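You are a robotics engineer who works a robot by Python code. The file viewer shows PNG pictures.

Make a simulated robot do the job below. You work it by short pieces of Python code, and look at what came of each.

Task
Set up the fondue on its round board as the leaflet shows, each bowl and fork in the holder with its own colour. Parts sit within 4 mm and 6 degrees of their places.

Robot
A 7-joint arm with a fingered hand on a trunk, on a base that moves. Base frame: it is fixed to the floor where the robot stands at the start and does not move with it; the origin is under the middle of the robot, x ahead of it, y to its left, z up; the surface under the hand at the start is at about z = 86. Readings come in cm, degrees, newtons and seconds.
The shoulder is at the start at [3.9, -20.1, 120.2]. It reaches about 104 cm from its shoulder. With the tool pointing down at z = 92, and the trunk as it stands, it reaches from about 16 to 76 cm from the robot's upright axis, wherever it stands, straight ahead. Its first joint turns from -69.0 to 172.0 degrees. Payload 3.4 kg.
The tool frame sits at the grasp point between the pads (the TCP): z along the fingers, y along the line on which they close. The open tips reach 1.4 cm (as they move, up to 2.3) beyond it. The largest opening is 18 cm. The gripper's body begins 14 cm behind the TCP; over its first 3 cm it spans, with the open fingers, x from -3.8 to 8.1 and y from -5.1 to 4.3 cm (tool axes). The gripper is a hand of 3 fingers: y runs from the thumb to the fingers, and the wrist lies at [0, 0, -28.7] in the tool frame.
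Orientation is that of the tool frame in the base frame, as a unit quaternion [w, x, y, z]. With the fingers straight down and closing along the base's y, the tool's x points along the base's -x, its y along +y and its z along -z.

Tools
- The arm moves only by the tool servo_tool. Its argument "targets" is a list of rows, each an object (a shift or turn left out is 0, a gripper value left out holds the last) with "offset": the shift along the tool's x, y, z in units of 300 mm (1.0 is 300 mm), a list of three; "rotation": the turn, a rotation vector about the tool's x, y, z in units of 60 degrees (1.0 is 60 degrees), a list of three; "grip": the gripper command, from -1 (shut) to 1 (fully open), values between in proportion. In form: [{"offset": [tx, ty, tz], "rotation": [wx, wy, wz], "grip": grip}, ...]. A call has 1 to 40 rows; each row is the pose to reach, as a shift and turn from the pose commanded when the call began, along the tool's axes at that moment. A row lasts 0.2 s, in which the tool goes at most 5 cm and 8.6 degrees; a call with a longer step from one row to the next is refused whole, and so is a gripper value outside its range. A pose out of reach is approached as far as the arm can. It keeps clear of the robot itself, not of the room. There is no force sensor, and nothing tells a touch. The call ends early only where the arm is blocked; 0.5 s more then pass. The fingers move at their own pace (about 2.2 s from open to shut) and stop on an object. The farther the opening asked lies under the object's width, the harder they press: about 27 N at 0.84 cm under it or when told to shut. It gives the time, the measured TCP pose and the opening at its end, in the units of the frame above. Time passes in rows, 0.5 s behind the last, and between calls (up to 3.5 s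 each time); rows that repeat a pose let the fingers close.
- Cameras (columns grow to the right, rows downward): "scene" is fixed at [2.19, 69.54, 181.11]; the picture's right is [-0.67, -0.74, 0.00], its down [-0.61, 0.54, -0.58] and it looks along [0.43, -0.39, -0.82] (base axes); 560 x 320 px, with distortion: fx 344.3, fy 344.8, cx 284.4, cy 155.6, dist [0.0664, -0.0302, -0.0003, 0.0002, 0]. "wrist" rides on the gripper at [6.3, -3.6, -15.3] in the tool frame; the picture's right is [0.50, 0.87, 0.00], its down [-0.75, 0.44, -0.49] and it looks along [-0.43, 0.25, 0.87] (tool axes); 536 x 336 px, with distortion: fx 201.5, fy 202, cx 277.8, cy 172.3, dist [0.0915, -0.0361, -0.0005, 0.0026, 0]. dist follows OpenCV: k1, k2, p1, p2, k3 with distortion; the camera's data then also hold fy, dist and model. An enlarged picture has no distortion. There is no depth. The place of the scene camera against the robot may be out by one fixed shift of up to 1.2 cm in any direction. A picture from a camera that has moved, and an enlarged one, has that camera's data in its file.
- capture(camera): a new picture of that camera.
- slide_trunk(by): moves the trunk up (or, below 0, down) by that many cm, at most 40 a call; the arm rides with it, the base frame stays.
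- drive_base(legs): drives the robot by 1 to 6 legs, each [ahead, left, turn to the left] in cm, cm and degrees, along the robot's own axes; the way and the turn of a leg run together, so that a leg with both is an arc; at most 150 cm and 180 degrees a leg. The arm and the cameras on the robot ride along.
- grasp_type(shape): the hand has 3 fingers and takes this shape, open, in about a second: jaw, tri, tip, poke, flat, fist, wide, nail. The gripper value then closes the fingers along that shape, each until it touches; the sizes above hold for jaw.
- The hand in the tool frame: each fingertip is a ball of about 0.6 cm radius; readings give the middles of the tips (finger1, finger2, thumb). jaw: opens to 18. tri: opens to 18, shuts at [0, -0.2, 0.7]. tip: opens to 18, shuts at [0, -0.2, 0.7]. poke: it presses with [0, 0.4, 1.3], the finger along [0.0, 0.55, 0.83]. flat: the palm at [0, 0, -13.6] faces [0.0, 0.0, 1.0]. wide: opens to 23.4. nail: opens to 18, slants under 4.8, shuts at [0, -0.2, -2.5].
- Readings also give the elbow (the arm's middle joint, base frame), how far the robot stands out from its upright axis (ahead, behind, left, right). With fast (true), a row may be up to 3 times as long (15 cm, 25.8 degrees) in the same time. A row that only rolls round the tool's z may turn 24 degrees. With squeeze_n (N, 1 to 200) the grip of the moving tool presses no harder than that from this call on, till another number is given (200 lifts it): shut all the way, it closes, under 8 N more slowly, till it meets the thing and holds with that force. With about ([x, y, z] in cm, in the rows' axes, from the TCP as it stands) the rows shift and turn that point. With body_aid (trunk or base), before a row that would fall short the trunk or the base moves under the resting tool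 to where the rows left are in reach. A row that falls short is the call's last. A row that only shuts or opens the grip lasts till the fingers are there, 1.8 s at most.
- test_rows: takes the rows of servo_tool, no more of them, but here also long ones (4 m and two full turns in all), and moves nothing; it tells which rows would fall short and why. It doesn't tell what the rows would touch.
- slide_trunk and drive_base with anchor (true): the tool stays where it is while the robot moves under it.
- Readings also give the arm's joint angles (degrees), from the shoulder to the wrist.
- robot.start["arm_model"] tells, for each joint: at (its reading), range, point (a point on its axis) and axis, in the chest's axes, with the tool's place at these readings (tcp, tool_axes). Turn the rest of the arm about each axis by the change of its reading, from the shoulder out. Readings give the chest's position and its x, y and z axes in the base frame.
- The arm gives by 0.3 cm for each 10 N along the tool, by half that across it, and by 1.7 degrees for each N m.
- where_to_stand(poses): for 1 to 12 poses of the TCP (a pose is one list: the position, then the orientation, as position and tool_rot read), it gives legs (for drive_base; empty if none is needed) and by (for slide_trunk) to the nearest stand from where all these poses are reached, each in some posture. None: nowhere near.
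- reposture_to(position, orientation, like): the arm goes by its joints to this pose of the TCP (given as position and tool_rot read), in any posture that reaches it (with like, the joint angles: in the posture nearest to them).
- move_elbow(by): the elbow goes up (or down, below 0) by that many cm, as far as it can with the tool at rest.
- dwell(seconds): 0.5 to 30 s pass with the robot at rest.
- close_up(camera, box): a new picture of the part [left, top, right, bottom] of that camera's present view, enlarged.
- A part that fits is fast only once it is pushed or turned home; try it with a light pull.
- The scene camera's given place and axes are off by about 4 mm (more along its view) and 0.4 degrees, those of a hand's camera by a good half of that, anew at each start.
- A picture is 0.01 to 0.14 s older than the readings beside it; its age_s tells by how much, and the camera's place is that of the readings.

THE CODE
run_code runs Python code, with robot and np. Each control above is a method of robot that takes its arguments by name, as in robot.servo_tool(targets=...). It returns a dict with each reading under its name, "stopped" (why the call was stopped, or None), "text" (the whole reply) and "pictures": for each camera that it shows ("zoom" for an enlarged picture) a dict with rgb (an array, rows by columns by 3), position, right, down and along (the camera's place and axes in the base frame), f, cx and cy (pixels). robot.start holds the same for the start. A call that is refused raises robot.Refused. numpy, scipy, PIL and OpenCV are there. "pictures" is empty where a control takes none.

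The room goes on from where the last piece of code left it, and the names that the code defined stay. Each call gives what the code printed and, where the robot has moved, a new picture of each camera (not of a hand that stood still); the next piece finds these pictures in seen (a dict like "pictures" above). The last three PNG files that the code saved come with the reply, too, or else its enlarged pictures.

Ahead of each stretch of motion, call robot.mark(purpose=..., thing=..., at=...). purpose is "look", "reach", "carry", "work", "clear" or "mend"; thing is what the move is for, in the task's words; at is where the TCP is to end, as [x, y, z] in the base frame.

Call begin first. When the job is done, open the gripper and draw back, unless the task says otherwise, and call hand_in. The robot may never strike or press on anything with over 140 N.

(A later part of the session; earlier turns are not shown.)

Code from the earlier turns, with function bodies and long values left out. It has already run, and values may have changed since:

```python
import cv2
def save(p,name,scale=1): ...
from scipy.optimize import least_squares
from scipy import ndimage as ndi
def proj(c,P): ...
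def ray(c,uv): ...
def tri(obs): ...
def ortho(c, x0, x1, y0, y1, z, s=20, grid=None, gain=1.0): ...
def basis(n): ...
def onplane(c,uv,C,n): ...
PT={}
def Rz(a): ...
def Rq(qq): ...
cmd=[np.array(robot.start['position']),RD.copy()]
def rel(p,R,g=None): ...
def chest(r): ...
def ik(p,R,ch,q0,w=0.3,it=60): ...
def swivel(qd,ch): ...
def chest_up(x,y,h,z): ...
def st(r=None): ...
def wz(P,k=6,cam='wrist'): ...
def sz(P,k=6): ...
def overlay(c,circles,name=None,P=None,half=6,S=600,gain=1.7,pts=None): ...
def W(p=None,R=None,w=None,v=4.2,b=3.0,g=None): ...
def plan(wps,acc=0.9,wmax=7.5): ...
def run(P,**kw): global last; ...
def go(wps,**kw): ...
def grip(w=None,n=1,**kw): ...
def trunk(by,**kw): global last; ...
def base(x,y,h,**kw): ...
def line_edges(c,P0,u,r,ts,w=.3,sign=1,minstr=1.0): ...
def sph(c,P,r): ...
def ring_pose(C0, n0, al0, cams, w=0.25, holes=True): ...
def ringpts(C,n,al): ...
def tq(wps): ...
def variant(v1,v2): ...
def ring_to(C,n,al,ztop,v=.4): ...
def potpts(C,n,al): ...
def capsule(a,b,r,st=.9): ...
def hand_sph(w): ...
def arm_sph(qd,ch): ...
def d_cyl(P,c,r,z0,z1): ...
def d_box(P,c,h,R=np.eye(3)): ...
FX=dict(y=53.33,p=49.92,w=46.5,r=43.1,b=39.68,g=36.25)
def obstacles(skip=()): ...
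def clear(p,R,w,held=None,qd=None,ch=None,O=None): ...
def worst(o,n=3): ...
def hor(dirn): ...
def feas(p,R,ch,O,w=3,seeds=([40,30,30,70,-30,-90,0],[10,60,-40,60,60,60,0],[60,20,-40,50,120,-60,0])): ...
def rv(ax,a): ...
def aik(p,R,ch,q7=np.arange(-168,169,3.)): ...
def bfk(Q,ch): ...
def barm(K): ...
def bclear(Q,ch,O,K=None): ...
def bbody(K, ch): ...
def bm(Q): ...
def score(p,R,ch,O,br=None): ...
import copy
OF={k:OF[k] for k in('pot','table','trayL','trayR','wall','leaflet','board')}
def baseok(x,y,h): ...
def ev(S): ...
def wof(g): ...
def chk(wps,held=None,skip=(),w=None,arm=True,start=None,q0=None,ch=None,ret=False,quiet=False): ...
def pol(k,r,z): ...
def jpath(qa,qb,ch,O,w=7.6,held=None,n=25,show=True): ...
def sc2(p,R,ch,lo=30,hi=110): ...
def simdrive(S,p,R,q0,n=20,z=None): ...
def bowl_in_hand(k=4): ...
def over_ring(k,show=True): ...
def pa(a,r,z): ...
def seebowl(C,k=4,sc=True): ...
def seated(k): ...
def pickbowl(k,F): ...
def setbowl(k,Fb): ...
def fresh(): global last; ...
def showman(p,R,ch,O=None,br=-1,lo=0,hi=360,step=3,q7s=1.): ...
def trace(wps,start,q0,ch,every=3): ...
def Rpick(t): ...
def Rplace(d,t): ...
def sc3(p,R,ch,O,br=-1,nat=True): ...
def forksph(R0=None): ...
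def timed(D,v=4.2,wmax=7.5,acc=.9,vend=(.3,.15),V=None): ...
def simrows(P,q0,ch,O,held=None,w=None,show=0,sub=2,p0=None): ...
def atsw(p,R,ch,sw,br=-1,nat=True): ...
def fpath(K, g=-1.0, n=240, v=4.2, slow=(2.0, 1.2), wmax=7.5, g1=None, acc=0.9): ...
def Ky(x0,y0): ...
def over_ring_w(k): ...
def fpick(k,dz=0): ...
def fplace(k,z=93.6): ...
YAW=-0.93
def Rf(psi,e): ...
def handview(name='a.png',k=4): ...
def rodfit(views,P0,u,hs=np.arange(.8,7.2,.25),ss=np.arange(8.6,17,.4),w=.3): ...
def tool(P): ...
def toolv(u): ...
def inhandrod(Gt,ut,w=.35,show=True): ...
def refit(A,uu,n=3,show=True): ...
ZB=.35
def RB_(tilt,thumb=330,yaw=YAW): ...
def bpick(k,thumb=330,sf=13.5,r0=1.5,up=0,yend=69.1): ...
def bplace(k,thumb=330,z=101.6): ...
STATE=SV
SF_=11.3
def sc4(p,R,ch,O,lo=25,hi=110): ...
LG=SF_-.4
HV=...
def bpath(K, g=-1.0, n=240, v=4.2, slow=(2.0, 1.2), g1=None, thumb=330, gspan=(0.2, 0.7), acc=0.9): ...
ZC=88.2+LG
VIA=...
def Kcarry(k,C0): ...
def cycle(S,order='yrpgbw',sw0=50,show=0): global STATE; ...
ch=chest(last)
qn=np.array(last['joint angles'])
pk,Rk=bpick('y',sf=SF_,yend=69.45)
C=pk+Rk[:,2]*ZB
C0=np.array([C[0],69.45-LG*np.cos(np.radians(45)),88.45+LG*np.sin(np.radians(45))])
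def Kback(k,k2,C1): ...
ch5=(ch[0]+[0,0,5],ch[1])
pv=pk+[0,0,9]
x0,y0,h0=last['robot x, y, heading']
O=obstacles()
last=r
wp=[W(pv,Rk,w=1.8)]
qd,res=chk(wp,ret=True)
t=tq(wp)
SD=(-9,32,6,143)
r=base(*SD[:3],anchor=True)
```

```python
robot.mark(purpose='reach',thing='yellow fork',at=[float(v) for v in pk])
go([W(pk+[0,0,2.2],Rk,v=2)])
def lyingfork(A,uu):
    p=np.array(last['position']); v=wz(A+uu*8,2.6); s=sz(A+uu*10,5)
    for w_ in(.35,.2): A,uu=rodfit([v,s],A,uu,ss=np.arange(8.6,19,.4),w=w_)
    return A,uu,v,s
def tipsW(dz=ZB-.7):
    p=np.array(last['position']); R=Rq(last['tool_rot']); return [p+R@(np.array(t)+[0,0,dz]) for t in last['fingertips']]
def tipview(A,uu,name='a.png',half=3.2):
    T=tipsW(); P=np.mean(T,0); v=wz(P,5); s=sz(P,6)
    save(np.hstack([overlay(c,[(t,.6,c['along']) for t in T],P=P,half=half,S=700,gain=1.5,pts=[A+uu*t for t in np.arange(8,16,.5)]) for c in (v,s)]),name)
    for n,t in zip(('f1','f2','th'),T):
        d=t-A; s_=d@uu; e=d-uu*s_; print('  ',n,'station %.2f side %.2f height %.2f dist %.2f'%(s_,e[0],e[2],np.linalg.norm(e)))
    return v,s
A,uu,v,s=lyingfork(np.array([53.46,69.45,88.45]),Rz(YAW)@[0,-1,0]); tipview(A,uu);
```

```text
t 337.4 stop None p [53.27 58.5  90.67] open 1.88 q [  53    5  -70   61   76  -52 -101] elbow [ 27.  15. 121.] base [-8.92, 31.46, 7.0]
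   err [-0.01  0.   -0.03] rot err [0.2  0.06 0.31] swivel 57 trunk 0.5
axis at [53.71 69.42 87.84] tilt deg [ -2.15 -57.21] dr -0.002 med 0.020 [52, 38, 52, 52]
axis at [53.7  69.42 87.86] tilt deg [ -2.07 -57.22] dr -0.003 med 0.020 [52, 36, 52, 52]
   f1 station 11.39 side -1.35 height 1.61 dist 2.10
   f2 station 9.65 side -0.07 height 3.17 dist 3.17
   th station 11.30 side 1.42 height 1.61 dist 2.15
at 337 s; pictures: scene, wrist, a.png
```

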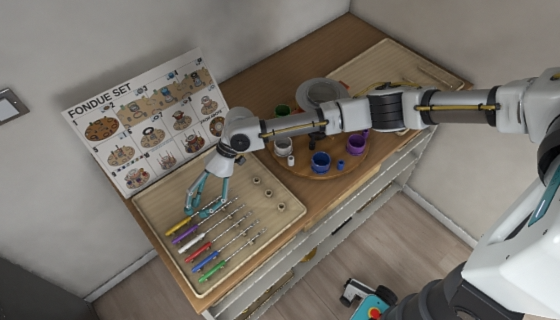

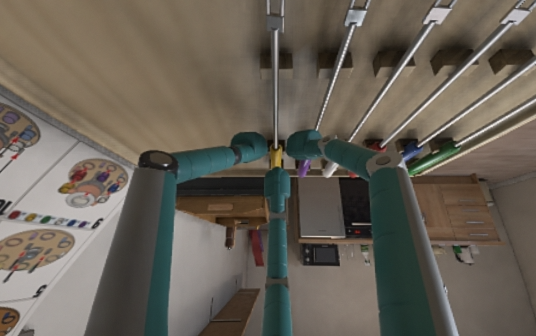

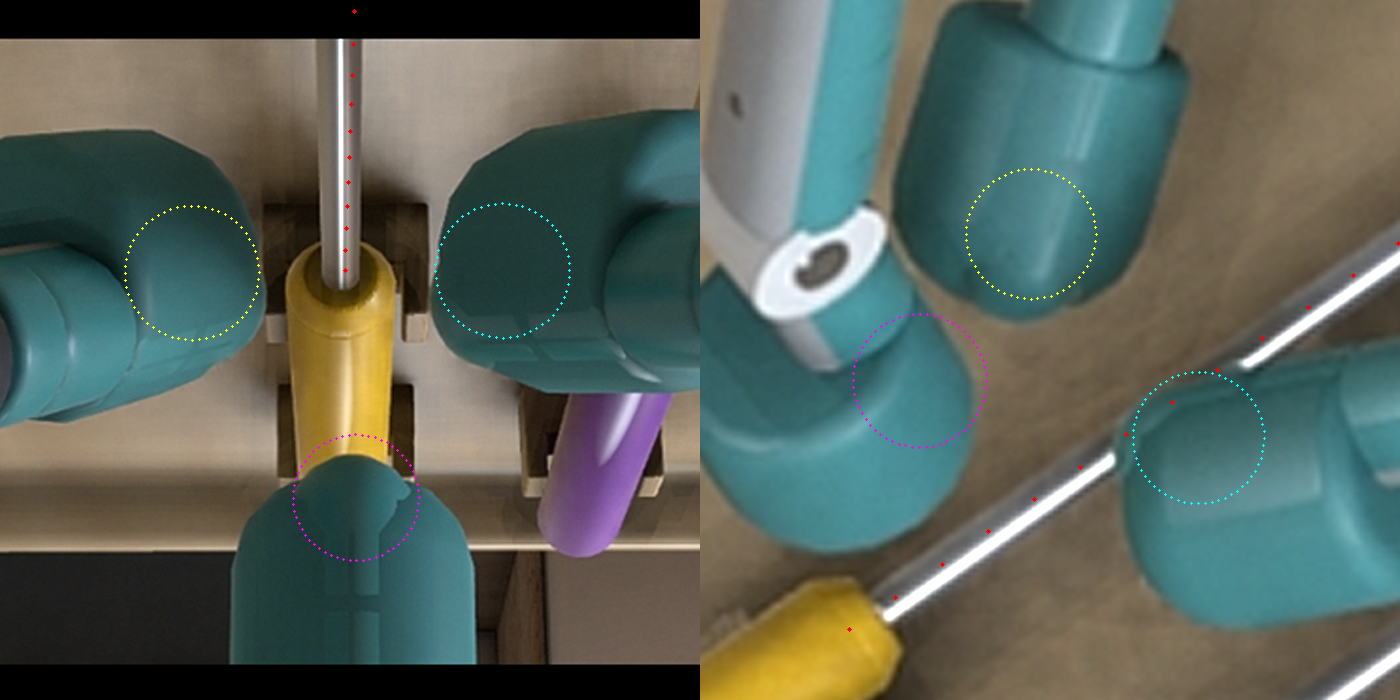

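```python
def chroma(c):
    r=c['rgb'].astype(float); m=(r[...,0]-r[...,2])/(r[...,0]+r[...,2]+10); d={k:v for k,v in c.items() if k in('position','right','down','along','f','cx','cy','fy','dist','model','p0','R0')}
    d['rgb']=np.repeat(np.clip(128-m*500,0,255)[...,None],3,2).astype(np.uint8); return d
def shaftmid(c,P0,u,ts,w=.12):
    L=line_edges(chroma(c),P0,u,.2,ts,w=.2,sign=-1,minstr=1.5); o={}
    for uv,sd,t in L: o.setdefault(t,{})[sd]=uv
    return [((d[-1]+d[1])/2,t) for t,d in o.items() if len(d)==2]
def trayfit(keys,x0=53.40,z0=88.45,ts=np.arange(11.5,19.2,.3)):
    idx={k:i for i,k in enumerate('ypwrbg')}; u=Rz(YAW)@[0,-1,0]; D=[]
    for k in keys:
        P0=np.array([x0-3.416*idx[k]+.066,69.05+.055*idx[k],z0]); v=wz(P0+u*16,3)
        for _ in range(2):
            M=shaftmid(v,P0,u,ts)
            if len(M)<5: break
            d=np.array([ray(v,m) for m,t in M]); n=np.cross(u,d); n/=np.linalg.norm(n,axis=1)[:,None]; e=(n*(v['position']-P0)).sum(1); P0=P0+n.mean(0)*np.median(e)
        if len(M)>=5: D.append((k,v['position'],d))
    def f(p):
        uu=u+[p[2],0,p[3]]; r=[]
        for k,c0,d in D:
            P=np.array([x0+p[0]-3.416*idx[k],64.95,z0+p[1]])+u*11-(uu-u)*0; n=np.cross(uu,d); n/=np.linalg.norm(n,axis=1)[:,None]; r.append(n@(c0-P))
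        return np.r_[np.concatenate(r),p[2]*3,p[3]*10]
    s=least_squares(f,np.zeros(4),loss='cauchy',f_scale=.03); i=0; o=[]
    for k,c0,d in D: o.append('%s %.3f(%d)'%(k,np.median(s.fun[i:i+len(d)]),len(d))); i+=len(d)
    print('dx %.3f dz %.3f dyaw %.2f slope %.2f'%(s.x[0],s.x[1],np.degrees(s.x[2]),np.degrees(s.x[3])),o); return s.x
x=trayfit('ypwrbg'); x=trayfit('pwrbg')
v=wz([48,54,88.45],1.6); save(np.hstack([v['rgb'],chroma(v)['rgb']]),'a.png')
```

```text
dx 0.091 dz 0.017 dyaw 0.02 slope 0.09 ['y 0.004(26)', 'p -0.027(26)', 'w 0.003(26)', 'r 0.002(26)', 'b 0.009(20)', 'g -0.101(10)']
dx 0.061 dz -0.012 dyaw 0.43 slope 0.42 ['p -0.008(26)', 'w 0.015(26)', 'r 0.003(26)', 'b 0.000(20)', 'g -0.111(10)']
at 337 s; pictures: a.png
```

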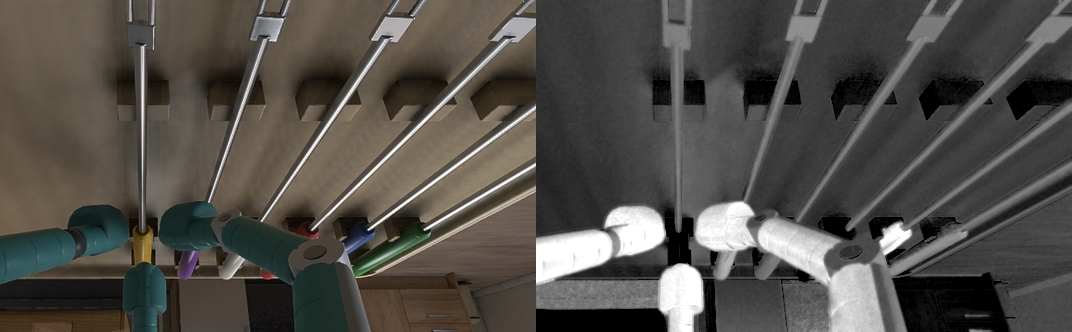

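```python
go([W(cmd[0]+[.06,0,-2.25],v=.9)])
x=trayfit('ypwrb')
A=np.array([53.40+x[0]+.07,69.25,88.45+x[1]]); uu=Rz(YAW)@[0,-1,0]; v,s=tipview(A,uu); print(last['fingertips'])
```

```text
t 338.8 stop None p [53.15 58.74 88.48] open 1.86 q [  53    3  -70   56   77  -50 -105] elbow [ 26.  16. 121.] base [-8.92, 31.46, 7.0]
   err [-0.19  0.24  0.03] rot err [0.06 0.1  0.32] swivel 56 trunk 0.5
dx 0.019 dz 0.078 dyaw -0.71 slope -0.10 ['y 0.016(25)', 'p -0.086(21)', 'w -0.020(26)', 'r -0.001(26)', 'b 0.011(17)']
   f1 station 10.75 side -1.53 height -0.71 dist 1.69
   f2 station 9.11 side -0.18 height 0.66 dist 0.68
   th station 10.85 side 1.28 height -0.84 dist 1.53
[[1.2, 0.88, 0.71], [-1.32, 0.77, 0.71], [-0.06, -1.64, 0.73]]
at 339 s; pictures: scene, wrist, a.png
```

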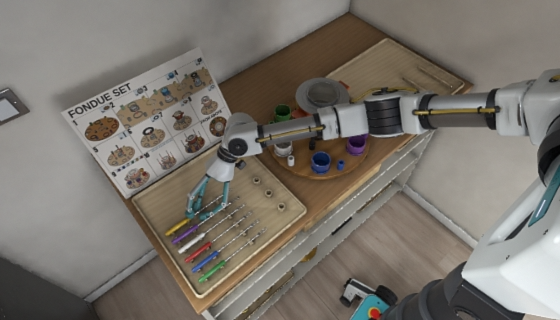

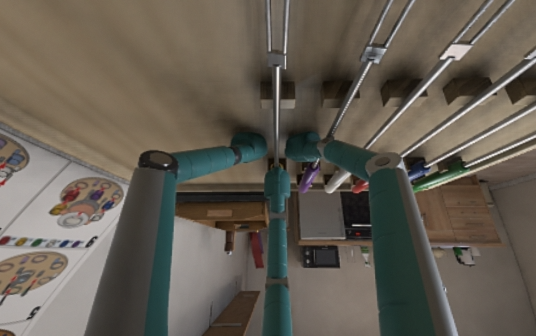

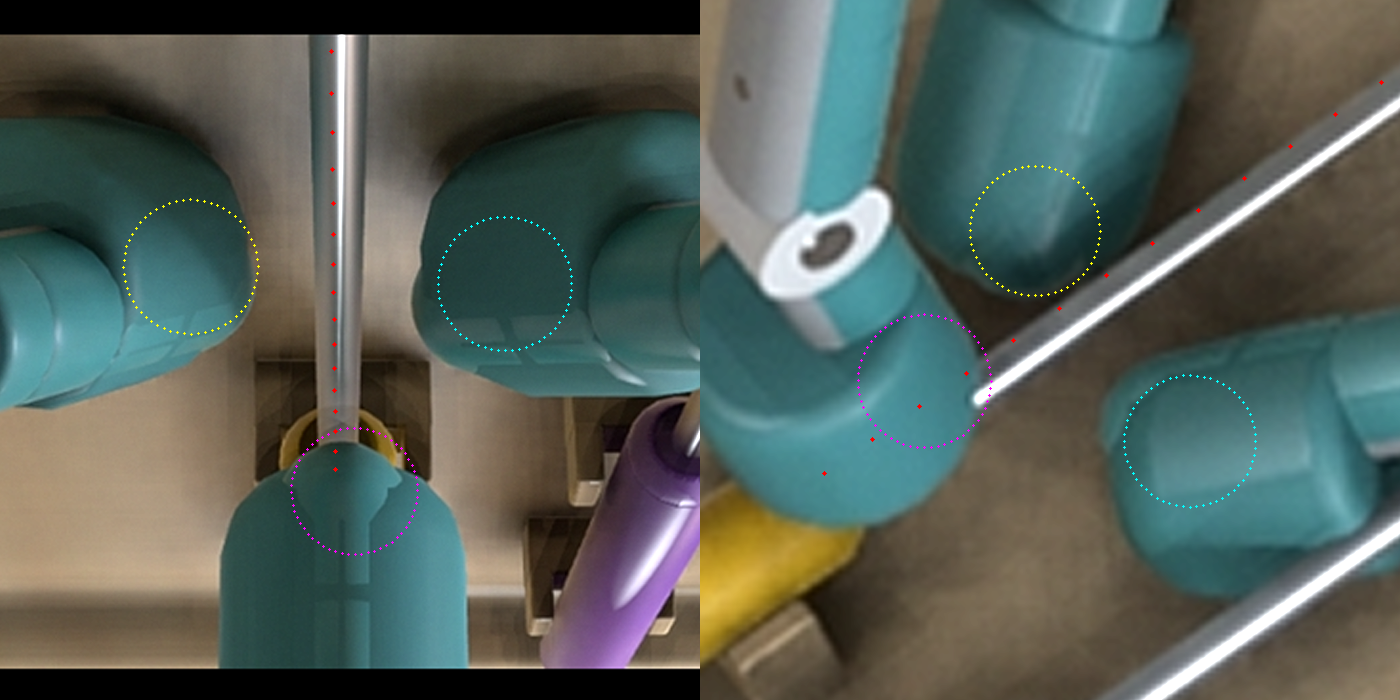

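```python
r=grip(squeeze_n=3)
v,s=tipview(A,uu); print([round(float(np.hypot(t[0],t[1])),2) for t in last['fingertips']])
```

```text
t 340.2 stop None p [53.12 58.76 88.47] open 0.46 q [  52    3  -70   56   77  -50 -105] elbow [ 27.  16. 120.] base [-8.92, 31.46, 7.0]
   err [-0.22  0.26  0.02] rot err [0.3  0.12 0.33] swivel 56 trunk 0.5
   tips [[0.58, 0.41, 0.7], [-1.01, 0.63, 0.73], [0.05, -0.73, 0.7]]
   f1 station 10.50 side -0.84 height -0.52 dist 0.99
   f2 station 9.34 side -0.25 height 0.42 dist 0.49
   th station 10.58 side 0.41 height -0.59 dist 0.72
[0.71, 1.19, 0.73]
at 340 s; pictures: scene, wrist, a.png
```

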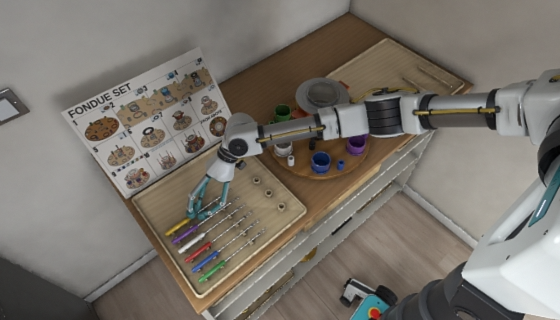

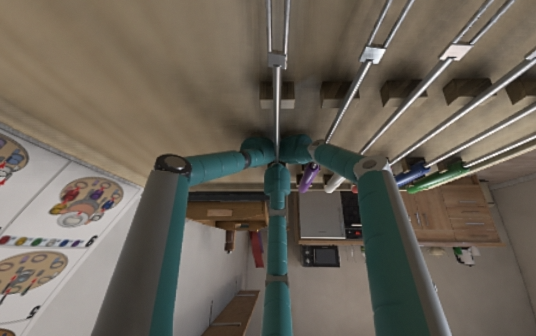

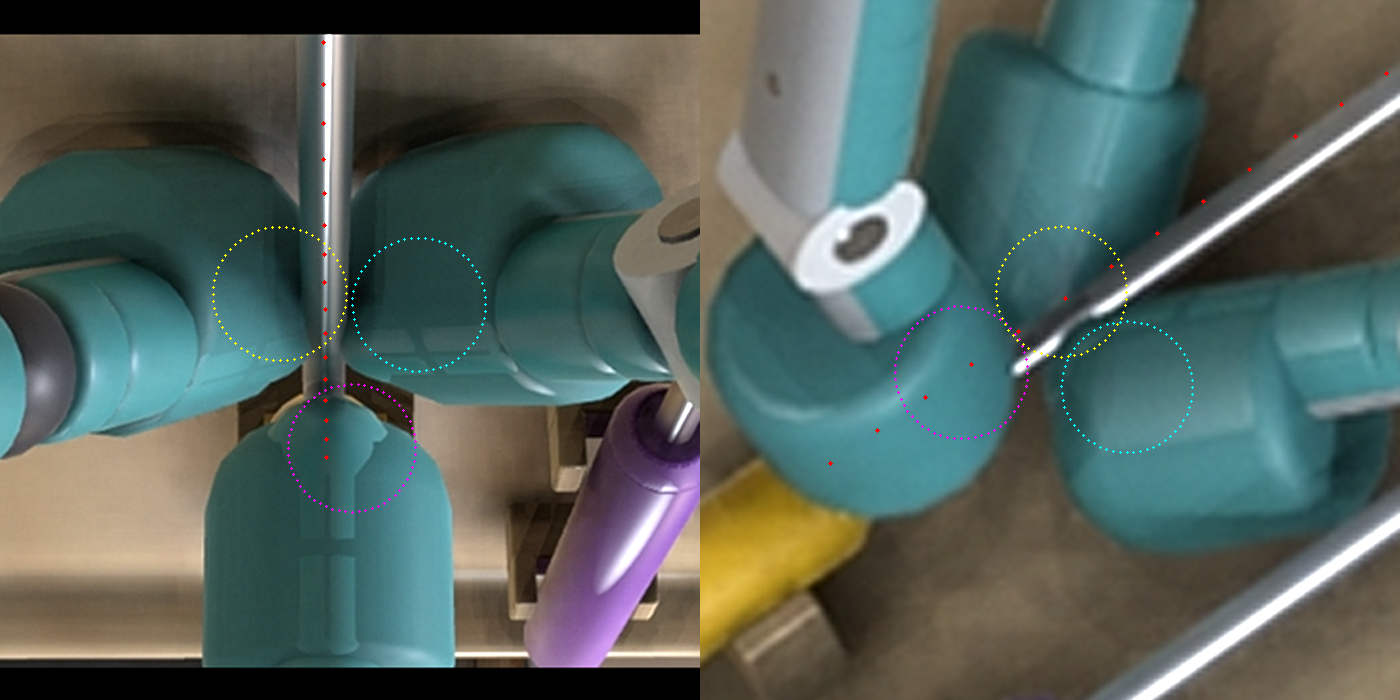

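```python
robot.mark(purpose='carry',thing='yellow fork',at=[float(v) for v in np.r_[PT['yS'][:2],98.6]])
p0=cmd[0].copy(); L=10.0
def arc(a): a=np.radians(a); return np.array([0,L*(1-np.cos(a)),L*np.sin(a)])
run([(p0+arc(a),cmd[1].copy(),-1.) for a in(2,6,12,18,24,28,30)])
print(last['fingertips'],[round(float(np.hypot(t[0],t[1])),2) for t in last['fingertips']])
s=sz(p0+[0,2,5],4); v=wz(cmd[0],2)
save(np.hstack([cv2.resize(np.clip(c['rgb']*1.5,0,255).astype(np.uint8),(880,540),interpolation=cv2.INTER_CUBIC) for c in (v,s)]),'a.png')
```

```text
t 342.0 stop None p [53.27 59.99 93.45] open 0.31 q [ 55   5 -70  63  74 -53 -97] elbow [ 27.  15. 122.] base [-8.92, 31.46, 7.0]
   err [-0.07  0.15 -0.  ] rot err [0.11 0.01 0.29] swivel 56 trunk 0.5
[[0.56, 0.24, 0.74], [-0.77, 0.49, 0.59], [0.03, -0.62, 0.71]] [0.61, 0.91, 0.62]
at 342 s; pictures: scene, wrist, a.png
```

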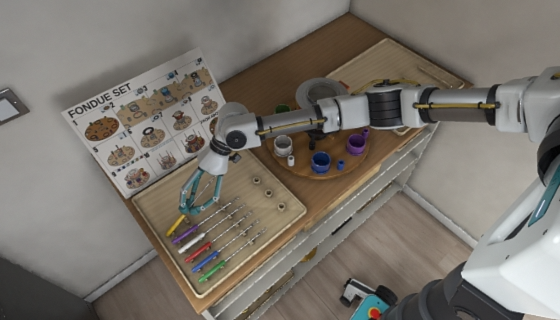

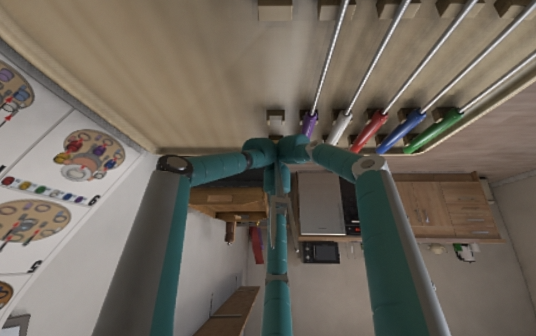

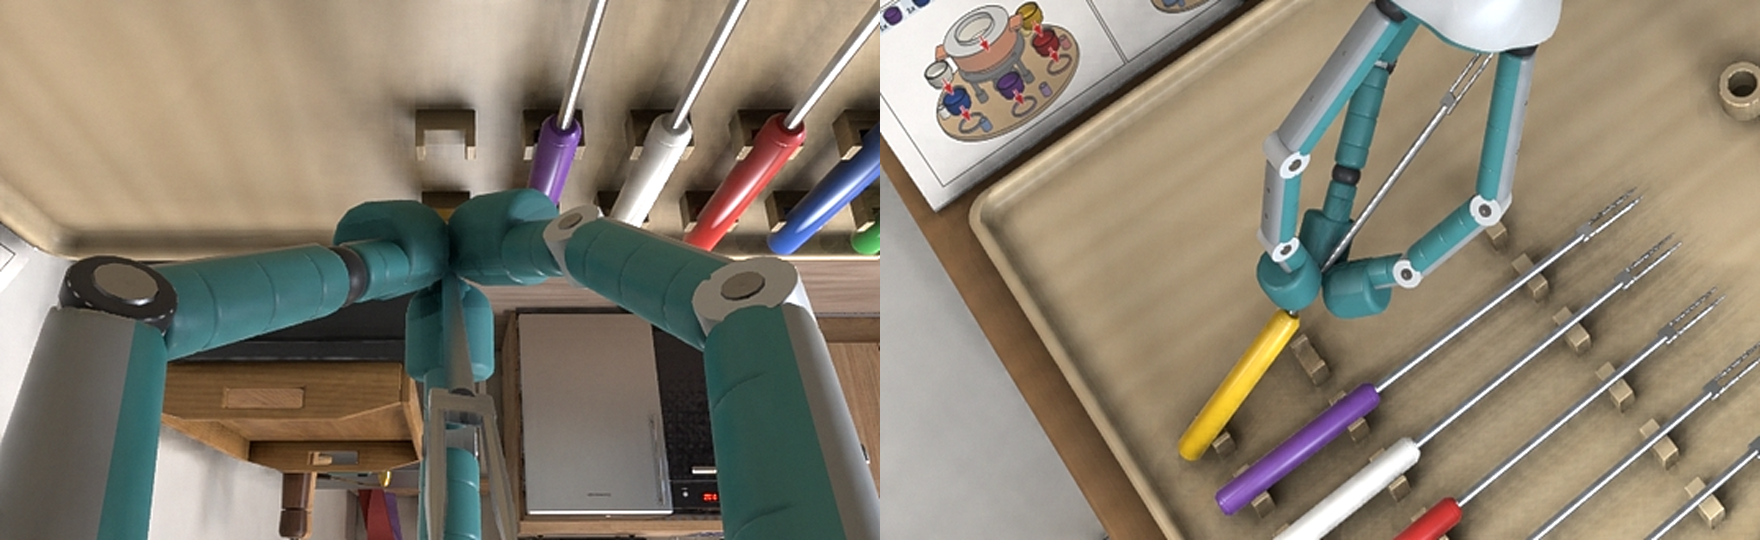

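```python
C=cmd[0]+cmd[1][:,2]*ZB; LG=10.0; ZC=88.2+LG; ZH=ZC+3.1+.9; ZT=ZC+6.2
HV=np.array([[0,0,ZB+LG-s,r] for s,r in [(s,.62) for s in np.linspace(.6,7.4,8)]+[(s,.45) for s in np.linspace(8.5,22.6,12)]])
K=[[*C,40],[C[0],C[1]+1.2,C[2]+2,40],[C[0],C[1]+1.8,C[2]+5,32],[C[0]+2,C[1]-1,102.5,15],[58,52,103.5,0]]
P=bpath(K); STATE['fork']['y']='hand'
qd,res,inf=simrows(P,last['joint angles'],chest(last),obstacles(),HV,.3,show=3)
def tp(P):
    k=int(np.ceil(len(P)/40)); return robot.test_rows(targets=[rel(p,R) for p,R,g in P[::-1][::k][::-1]])['text'].split('\nfingertips')[0]
t=tp(P); print(t); assert 'every row' in t and inf['bad']==0
run(P); print(last['fingertips'],[round(float(np.hypot(t[0],t[1])),2) for t in last['fingertips']])
s=sz(cmd[0]+[0,0,-1],4); v=wz(cmd[0]+[0,0,-5],3)
save(np.hstack([cv2.resize(np.clip(c['rgb']*1.5,0,255).astype(np.uint8),(880,540),interpolation=cv2.INTER_CUBIC) for c in (v,s)]),'a.png')
```

```text
0 [53. 60. 94.] z [ 0.   0.6 -0.8] x [-0.5 -0.7 -0.6] [ 55   4 -69  63  75 -54 -97] sw 56 E [ 28.  16. 122.] trayL/held -1.2, table/held -0.6 
    3 [54. 61. 99.] z [ 0.   0.5 -0.9] x [-0.5 -0.8 -0.4] [ 64   0 -73  61  72 -66 -88] sw 59 E [ 30.  19. 127.] trayL/held 2.8, pfork/held 3.2 
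    6 [ 56.  56. 103.] z [ 0.   0.2 -1. ] x [-0.5 -0.8 -0.1] [ 74  -9 -78  46  73 -81 -89] sw 65 E [ 31.  25. 134.] trayL/held 5.6, table/held 6.2 
    9 [ 58.  52. 104.] z [ 0.  0. -1.] x [-0.5 -0.9 -0. ] [ 77 -15 -81  34  74 -86 -94] sw 64 E [ 29.  29. 136.] trayL/held 6.2, table/held 6.9 
    10 [ 58.  52. 104.] z [ 0.  0. -1.] x [-0.5 -0.9 -0. ] [ 78 -16 -81  31  74 -86 -95] sw 62 E [ 29.  29. 136.] trayL/held 6.3, table/held 6.9 
11 rows; trayL/held@0 -1.2, table/held@0 -0.6, pfork/held@0 2.2, wfork/pad@0 5.3, rfork/pad@0 8.0, bfork/pad@0 11.1 | fails 0 margin 7 body 16 maxstep 7 q [ 78 -16 -81  31  74 -86 -95] sw 62
every row is in reach
t 345.5 stop None p [ 58.03  52.19 103.97] open 0.32 q [ 77 -14 -81  36  73 -87 -93] elbow [ 30.  28. 136.] base [-8.92, 31.45, 7.0]
   err [0.03 0.19 0.12] rot err [-0.04 -0.16  0.16] swivel 65 trunk 0.5
[[0.42, 0.28, 0.65], [-0.95, 0.53, 0.76], [-0.04, -0.49, 0.54]] [0.5, 1.09, 0.49]
at 346 s; pictures: scene, wrist, a.png
```

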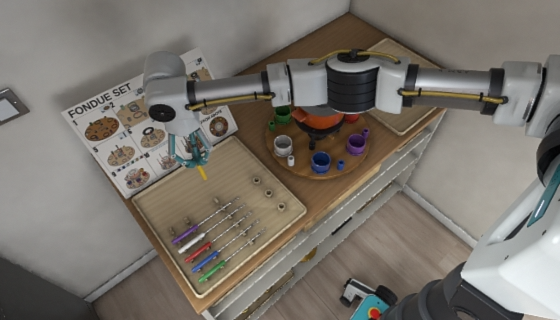

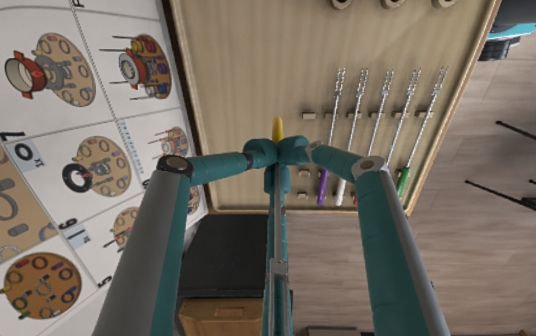

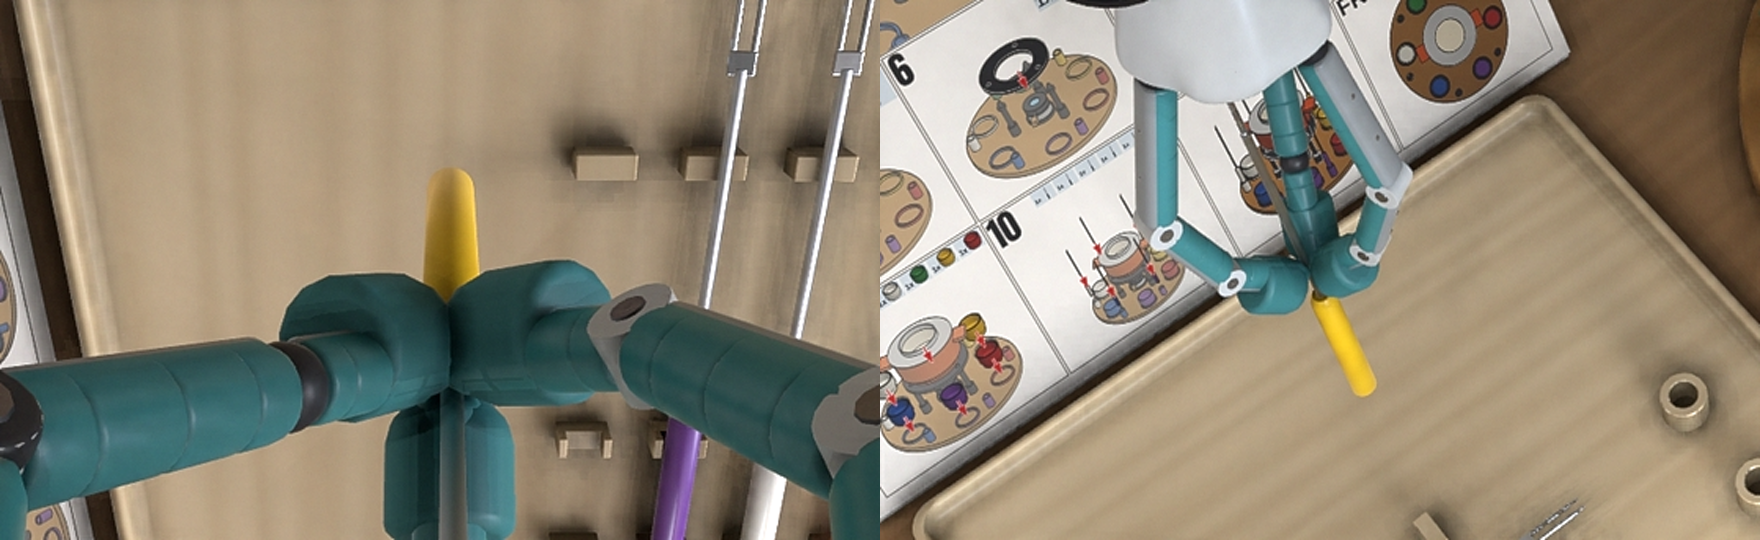

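```python
def satim(c,k):
    r=c['rgb'].astype(float)+2; n=r/r.sum(2,keepdims=True); d={k_:v for k_,v in c.items() if k_ not in('rgb','_g')}
    d['rgb']=np.clip(n*500,0,255).astype(np.uint8); return d
v=wz(cmd[0]+[0,0,-6],5); s=sz(cmd[0]+[0,0,-3],6)
Pe=tri([(v,np.array([np.nan,np.nan]))]) if False else None
save(np.hstack([cv2.resize(np.clip(c['rgb']*1.5,0,255).astype(np.uint8),None,fx=1.6,fy=1.6,interpolation=cv2.INTER_CUBIC)[:512] for c in (v,s)]),'a.png'); print(v['rgb'].shape,s['rgb'].shape)
```

```text
Traceback (most recent call last):
  File "code185", line 6, in <module>
    save(np.hstack([cv2.resize(np.clip(c['rgb']*1.5,0,255).astype(np.uint8),None,fx=1.6,fy=1.6,interpolation=cv2.INTER_CUBIC)[:512] for c in (v,s)]),'a.png'); print(v['rgb'].shape,s['rgb'].shape)
         ~~~~~~~~~^^^^^^^^^^^^^^^^^^^^^^^^^^^^^^^^^^^^^^^^^^^^^^^^^^^^^^^^^^^^^^^^^^^^^^^^^^^^^^^^^^^^^^^^^^^^^^^^^^^^^^^^^^^^^^^^^^^^^^^^^^^^^^^^^^
ValueError: all the input array dimensions except for the concatenation axis must match exactly, but along dimension 0, the array at index 0 has size 512 and the array at index 1 has size 509
at 346 s; pictures: 1168_zoom.png, 1169_zoom.png
```

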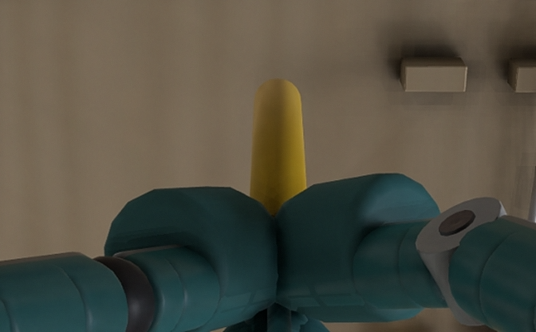

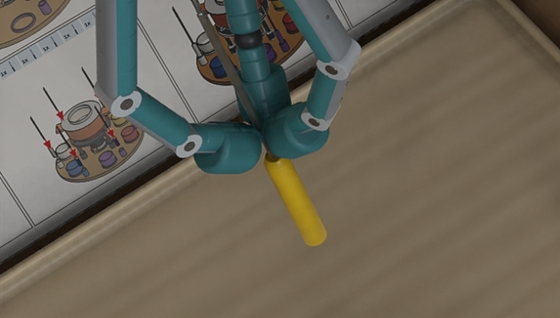

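```python
from scipy.spatial import ConvexHull
PROF=[(0,.35),(.1,.5),(.3,.6),(7.7,.6),(8.0,.38)]
_a=np.radians(np.arange(0,360,5))
def hull(c,A,u):
    e1,e2,_=basis(u); P=np.vstack([A+u*s+r*(np.outer(np.cos(_a),e1)+np.outer(np.sin(_a),e2)) for s,r in PROF]); U=proj(c,P); H=ConvexHull(U); return U[H.vertices],H.equations
def feat(c,k):
    if '_f' not in c:
        r=cv2.GaussianBlur(c['rgb'].astype(np.float32),(0,0),.9)+4; L=np.log(r); m=L.mean(2,keepdims=True); c['_f']=np.concatenate([L-m,m*(.9 if k=='w' else .35)],2)
    return c['_f']
def sil(c,A,u,k,w,skip=None):
    V,eq=hull(c,A,u); px=c['f']/((A+u*4-c['position'])@c['along']); V2=np.vstack([V,V[:1]]); L=np.r_[0,np.cumsum(np.linalg.norm(np.diff(V2,axis=0),axis=1))]
    t=np.arange(0,L[-1],.1*px); X=np.c_[np.interp(t,L,V2[:,0]),np.interp(t,L,V2[:,1])]; N=eq[(X@eq[:,:2].T+eq[:,2]).argmax(1),:2]; f=feat(c,k); rgb=c['rgb'].astype(float); H,Wd=f.shape[:2]; out=[]
    ds=np.linspace(-w,w,41)*px
    for x,n in zip(X,N):
        uv=x+ds[:,None]*n
        if uv.min()<8 or uv[:,0].max()>Wd-9 or uv[:,1].max()>H-9: continue
        if skip is not None and skip(x): continue
        I=np.stack([ndi.map_coordinates(f[...,j],[uv[:,1],uv[:,0]],order=1) for j in range(4)],-1); G=np.linalg.norm(ndi.gaussian_filter1d(I,1.2,axis=0,order=1),axis=1)/(ds[1]-ds[0]); j=int(G.argmax())
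        if j<2 or j>38 or G[j]<.015: continue
        e=uv[j]+.5*(G[j-1]-G[j+1])/(G[j-1]-2*G[j]+G[j+1]-1e-9)*(uv[j+1]-uv[j-1])/2
        ci=rgb[int(e[1]-n[1]*.13*px),int(e[0]-n[0]*.13*px)]; co=rgb[int(e[1]+n[1]*.13*px),int(e[0]+n[0]*.13*px)]
        teal=lambda q:q[1]>1.25*q[0]+1 and q[2]>1.25*q[0]+1 and .72<q[2]/(q[1]+1e-6)<1.3
        if teal(co) or teal(ci) or not ishandle(ci,k): continue
        out.append(e)
    return np.array(out).reshape(-1,2),px
def ishandle(q,k):
    r,g,b=q+1
    return dict(y=b<.55*g and g>.6*r,r=g<.55*r,p=b>1.25*g and r>1.05*g,g=g>1.15*r and g>1.2*b,b=b>1.35*r and b>1.15*g,w=b>.88*r)[k]
def gripc():
    p=np.array(last['position']); R=Rq(last['tool_rot']); T=np.array(last['fingertips'])[:,:2]
    s=least_squares(lambda c:np.linalg.norm(T-c[:2],axis=1)-c[2],[0,0,.7]); return p+R@np.r_[s.x[:2],ZB]
def hfit(views,A,u,k,ws=(.45,.3,.15,.12),grip_sd=None,up=None,show='a.png',extra=(),Lp=None,skip=None):
    A=np.array(A,float); u=np.array(u,float)/np.linalg.norm(u); Gc=gripc() if grip_sd else None
    for w in ws:
        E=[(c,*sil(c,A,u,k,w,skip=(skip(c) if skip else None))) for c in views]; e1,e2,_=basis(u)
        def un(p): v=u+p[3]*e1+p[4]*e2; return A+p[:3],v/np.linalg.norm(v)
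        def f(p):
            a,v=un(p); r=[]
            for c,X,px in E:
                if len(X): eq=hull(c,a,v)[1]; r.append((X@eq[:,:2].T+eq[:,2]).max(1)/px/.03)
            return np.concatenate(r)
        def g(p):
            a,v=un(p); r=f(p); r=np.sign(r)*np.sqrt(np.log1p(r**2))*.5; o=[r,p*.3]
            if grip_sd: d=Gc-a; o.append((d-v*(d@v))/grip_sd)
            if Lp: o.append([((Gc-a)@v-Lp[0])/Lp[1]])
            if up is not None: o.append((v-up[0])/up[1])
            return np.concatenate(o)
        s=least_squares(g,np.zeros(5),diff_step=1e-3,x_scale=[1,1,1,.1,.1]); res=f(s.x); A,u=un(s.x)
    print('end',A,'tilt deg',np.degrees(u[:2]),'pts',[len(e[1]) for e in E],'med %.3f'%(np.median(np.abs(res))*.03),('grip at %.2f off %s'%((Gc-A)@u,(Gc-A)-u*((Gc-A)@u))) if grip_sd else '')
    if show:
        ims=[]
        for c,X,px in E:
            Pm=A+u*3; S=620; half=5.2; im=overlay(c,list(extra) or [(A,.01)],P=Pm,half=half,S=S,gain=1.6); sc=S/(2*half*c['f']/((Pm-c['position'])@c['along'])); ce=proj(c,Pm)
            cv2.polylines(im,[np.round((hull(c,A,u)[0]-ce)*sc+S/2).astype(np.int32)],True,(255,255,255),1)
            for x in (X-ce)*sc+S/2: cv2.circle(im,(int(round(x[0])),int(round(x[1]))),1,(0,0,0),-1)
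            ims.append(im)
        save(np.hstack(ims),show)
    return A,u
A0_=tri([(v,np.array([278,96.])),(s,np.array([316,237.]))]); print(A0_)
Gc=gripc(); A,uu=hfit([v,s],A0_[0],Gc-A0_[0],'y',grip_sd=.3); print('tool',tool(A),toolv(uu))
```

```text
(array([57.8 , 51.62, 93.73]), [np.float64(0.037606582396102504), np.float64(0.03760658239611144)])
end [57.81 51.64 93.8 ] tilt deg [-0.4   4.09] pts [47, 101] med 0.021 grip at 9.86 off [ 0.29  0.21 -0.01]
tool [ 0.6  -0.06 10.17] [-0.06  0.04 -1.  ]
at 346 s; pictures: a.png
```

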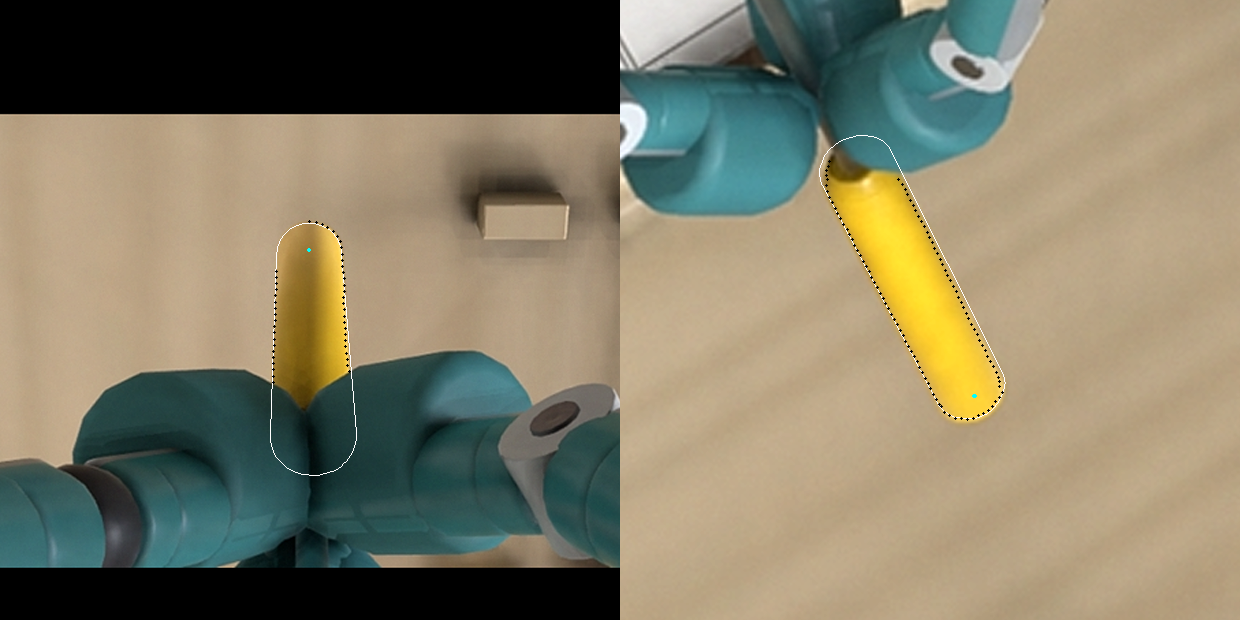

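```python
def feat(c,k):
    if '_f2' not in c:
        r=cv2.GaussianBlur(c['rgb'].astype(np.float32),(0,0),.9)/max(np.median(c['rgb']),40); m=r.mean(2,keepdims=True); c['_f2']=np.concatenate([(r-m)*1.5,m*(1. if k=='w' else .4)],2)
    return c['_f2']
A,uu=hfit([v,s],A,uu,'y',grip_sd=.3); print('tool',tool(A),toolv(uu))
vv=wz(cmd[0]+[0,0,4],1.6); save(np.hstack([overlay(vv,[(A+uu*t,.2,uu) for t in(12,14,16,18,19.3)],P=A+uu*14,half=3,S=620,gain=2),cv2.resize(robot.capture(camera='wrist')['pictures']['wrist']['rgb'][170:,195:361],(620,620),interpolation=cv2.INTER_CUBIC)]),'b.png')
```

```text
end [57.8  51.65 93.73] tilt deg [-0.22  4.01] pts [47, 99] med 0.015 grip at 9.92 off [ 0.26  0.2  -0.01]
tool [ 0.58 -0.05 10.24] [-0.06  0.04 -1.  ]
at 346 s; pictures: a.png, b.png
```

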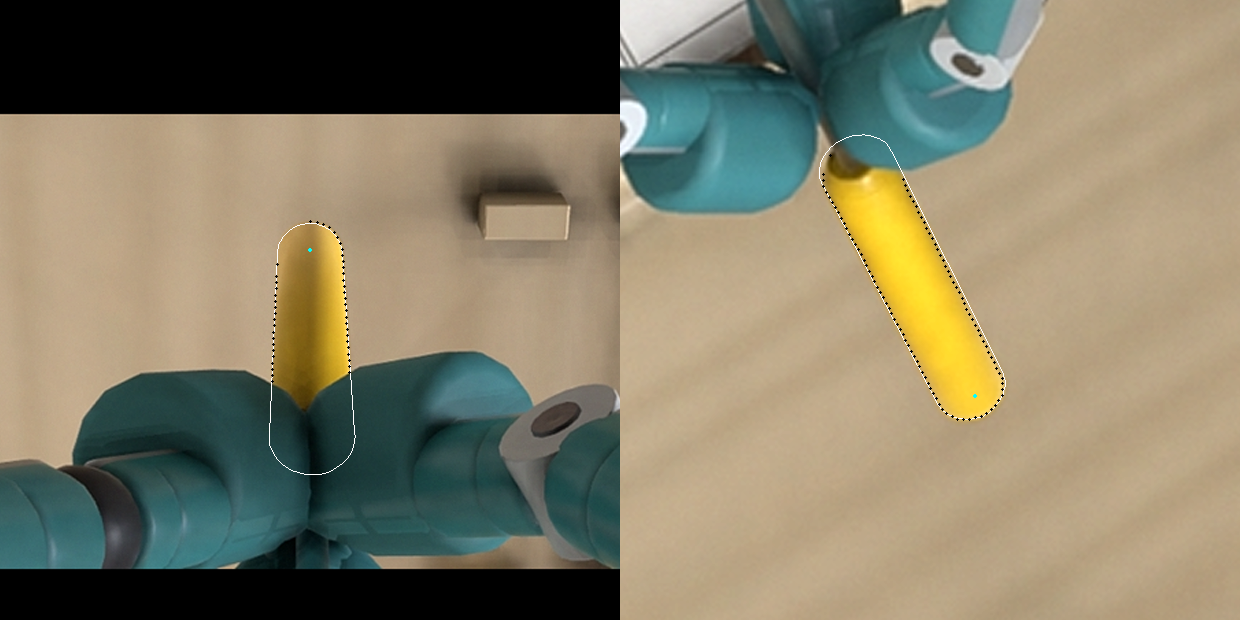

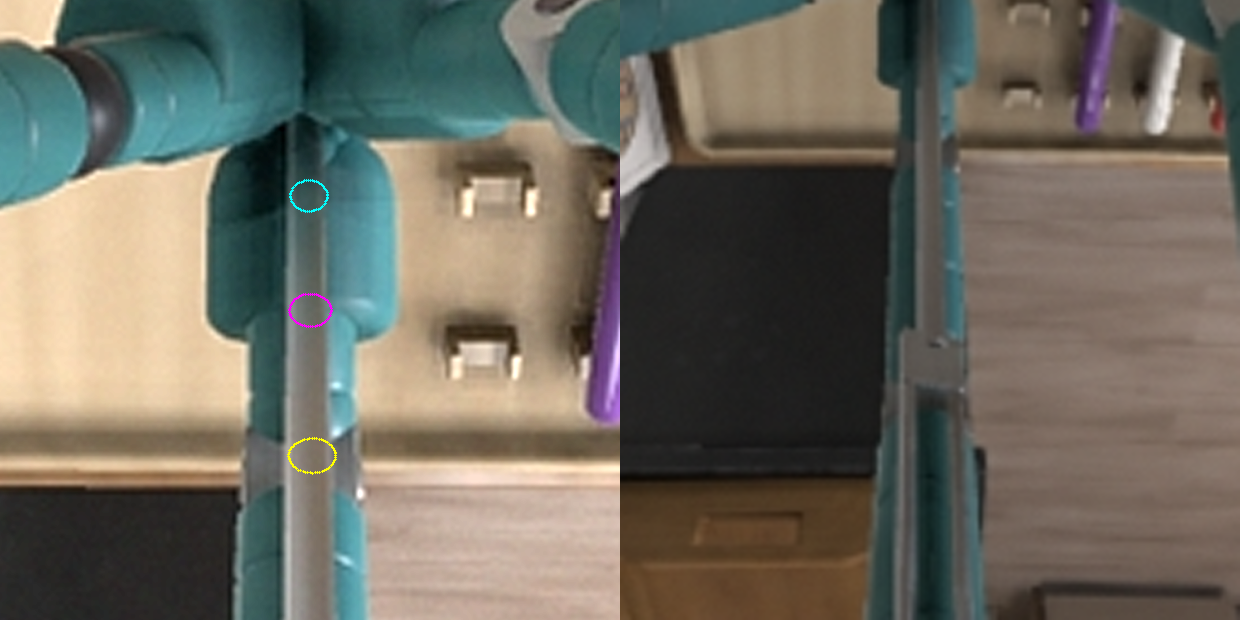

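```python
Pf=np.array([FX['p']+.07,69.1,88.45]); u0=Rz(YAW)@[0,-1,0]
vp=wz(Pf+u0*20.5,6); im1=ortho(vp,48.4,51.2,45.3,51.3,88.45,s=130,grid=.5,gain=1.5)
vh=wz(A+uu*19.8,3.5); save(im1,'a.png'); save(cv2.resize(np.clip(vh['rgb']*2.,0,255).astype(np.uint8),None,fx=2,fy=2,interpolation=cv2.INTER_CUBIC),'b.png')
sp=sz(Pf+u0*12,5); save(ortho(sp,48.4,51.4,45,70.5,88.45,s=50,grid=1,gain=1.5),'c.png')
```

```text
at 346 s; pictures: a.png, b.png, c.png
```

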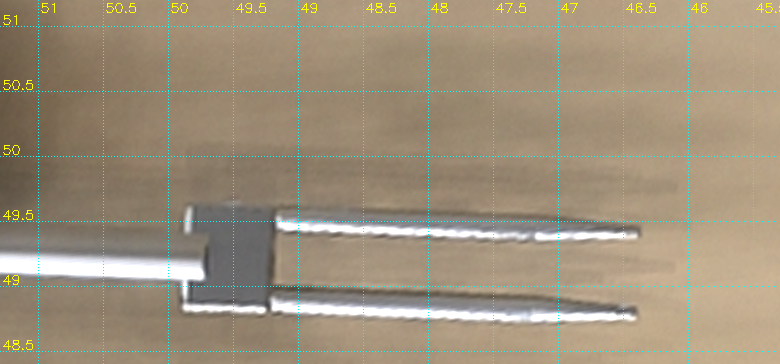

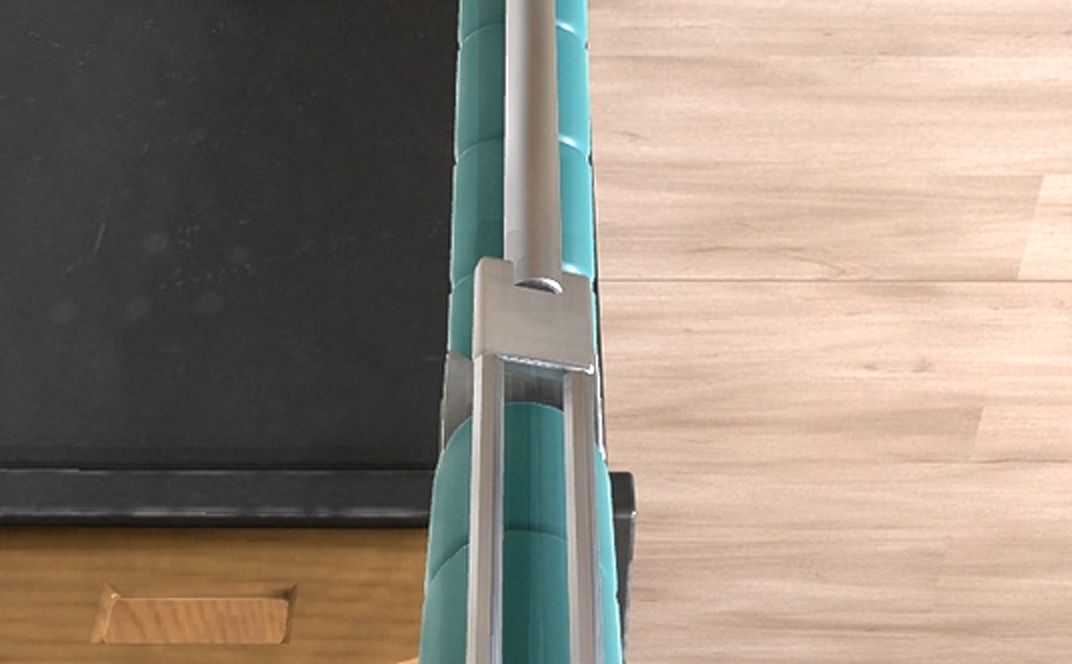

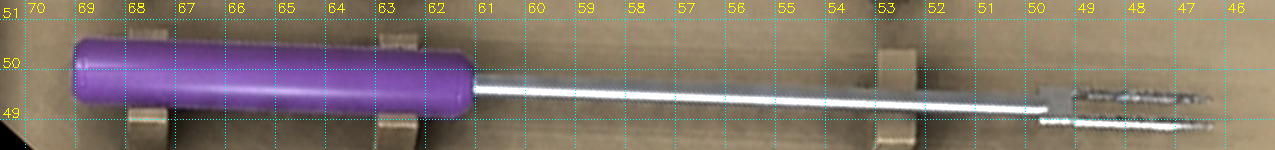

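```python
E=onplane(vh,np.array([[475,353],[595,372]])/2,A+uu*20,uu); e=E[0]-E[1]; print(E,np.linalg.norm(e),'prong direction',np.degrees(np.arctan2(e[1],e[0])), 'centre',E.mean(0),'vs axis',A+uu*20)
IH=dict(A=tool(A),u=toolv(uu),e=toolv(e/np.linalg.norm(e)))
def upright(IH,k,zend,yaw=-1):
    u=IH['u']/np.linalg.norm(IH['u']); e=IH['e']-u*(IH['e']@u); e/=np.linalg.norm(e); R=Rz(yaw)@np.array([e,np.cross(u,e),u]); return np.r_[PT[k+'S'][:2],zend]-R@IH['A'],R
ph,Rh=upright(IH,'y',92.4); print(ph,Rh[:,2],np.degrees(np.arctan2(-Rh[1,1],-Rh[0,1])))
def heldsph(IH): return np.array([np.r_[IH['A']+IH['u']*s,r] for s,r in [(s,.62) for s in np.linspace(.6,7.4,8)]+[(s,.45) for s in np.linspace(8.5,22.6,12)]])
wp=[W([66,30,104.5],b=8),W([67.5,14,104.5],Rh,b=4),W(ph+[0,0,1.3],v=2,b=1.2),W(ph,v=1)]
qd,res,inf=simrows(plan(wp),last['joint angles'],chest(last),obstacles(),heldsph(IH),.3,show=3); print(tq(wp))
```

```text
[[ 58.11  52.85 113.7 ]
 [ 57.37  53.08 113.68]] 0.7804600486527309 prong direction -17.066527711391316 centre [ 57.74  52.97 113.69] vs axis [ 57.73  53.05 113.68]
[ 66.31   6.34 102.65] [-0.02  0.07 -1.  ] -14.597886858356745
    0 [ 58.  51. 104.] z [ 0.  0. -1.] x [-0.5 -0.9 -0. ] [ 77 -13 -81  35  73 -87 -94] sw 64 E [ 30.  28. 136.] trayL/held 6.4, table/held 7.1 
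    3 [ 61.  45. 104.] z [ 0.  0. -1.] x [-0.5 -0.9 -0. ] [ 77  -3 -80  45  73 -88 -95] sw 69 E [ 32.  21. 135.] trayL/held 6.6, table/held 7.3 
    6 [ 65.  34. 104.] z [-0.  0. -1.] x [-0.5 -0.9 -0. ] [  77    8  -78   50   74  -88 -102] sw 71 E [ 33.  14. 135.] trayL/held 6.9, table/held 7.6 
    9 [ 67.  22. 104.] z [-0.  0. -1.] x [-0.4 -0.9 -0. ] [  76   19  -77   52   76  -88 -118] sw 73 E [ 33.   7. 135.] gS/held 3.8, gbowl/held 4.1 
    12 [ 67.  13. 104.] z [-0.   0.1 -1. ] x [-0.3 -1.  -0.1] [  76   26  -76   51   79  -87 -134] sw 74 E [ 32.   2. 135.] gbowl/held 2.2, pot/mid 5.0 
    15 [ 66.   7. 104.] z [-0.   0.1 -1. ] x [-0.3 -1.  -0.1] [  75   32  -75   53   80  -87 -139] sw 76 E [ 31.  -2. 135.] yS/held 2.4, ybowl/held 4.1 
    17 [ 66.   6. 103.] z [-0.   0.1 -1. ] x [-0.3 -1.  -0.1] [  74   32  -75   52   80  -86 -140] sw 76 E [ 31.  -2. 135.] yS/held 1.1, ybowl/held 2.8 
18 rows; yS/held@17 1.1, gbowl/held@11 2.1, ybowl/held@17 2.8, gS/held@9 3.8, board/held@17 4.1, pot/mid@12 5.0 | fails 0 margin 10 body 17 maxstep 7 q [  74   32  -75   52   80  -86 -140] sw 76
every row is in reach
at 346 s; pictures: scene, wrist
```

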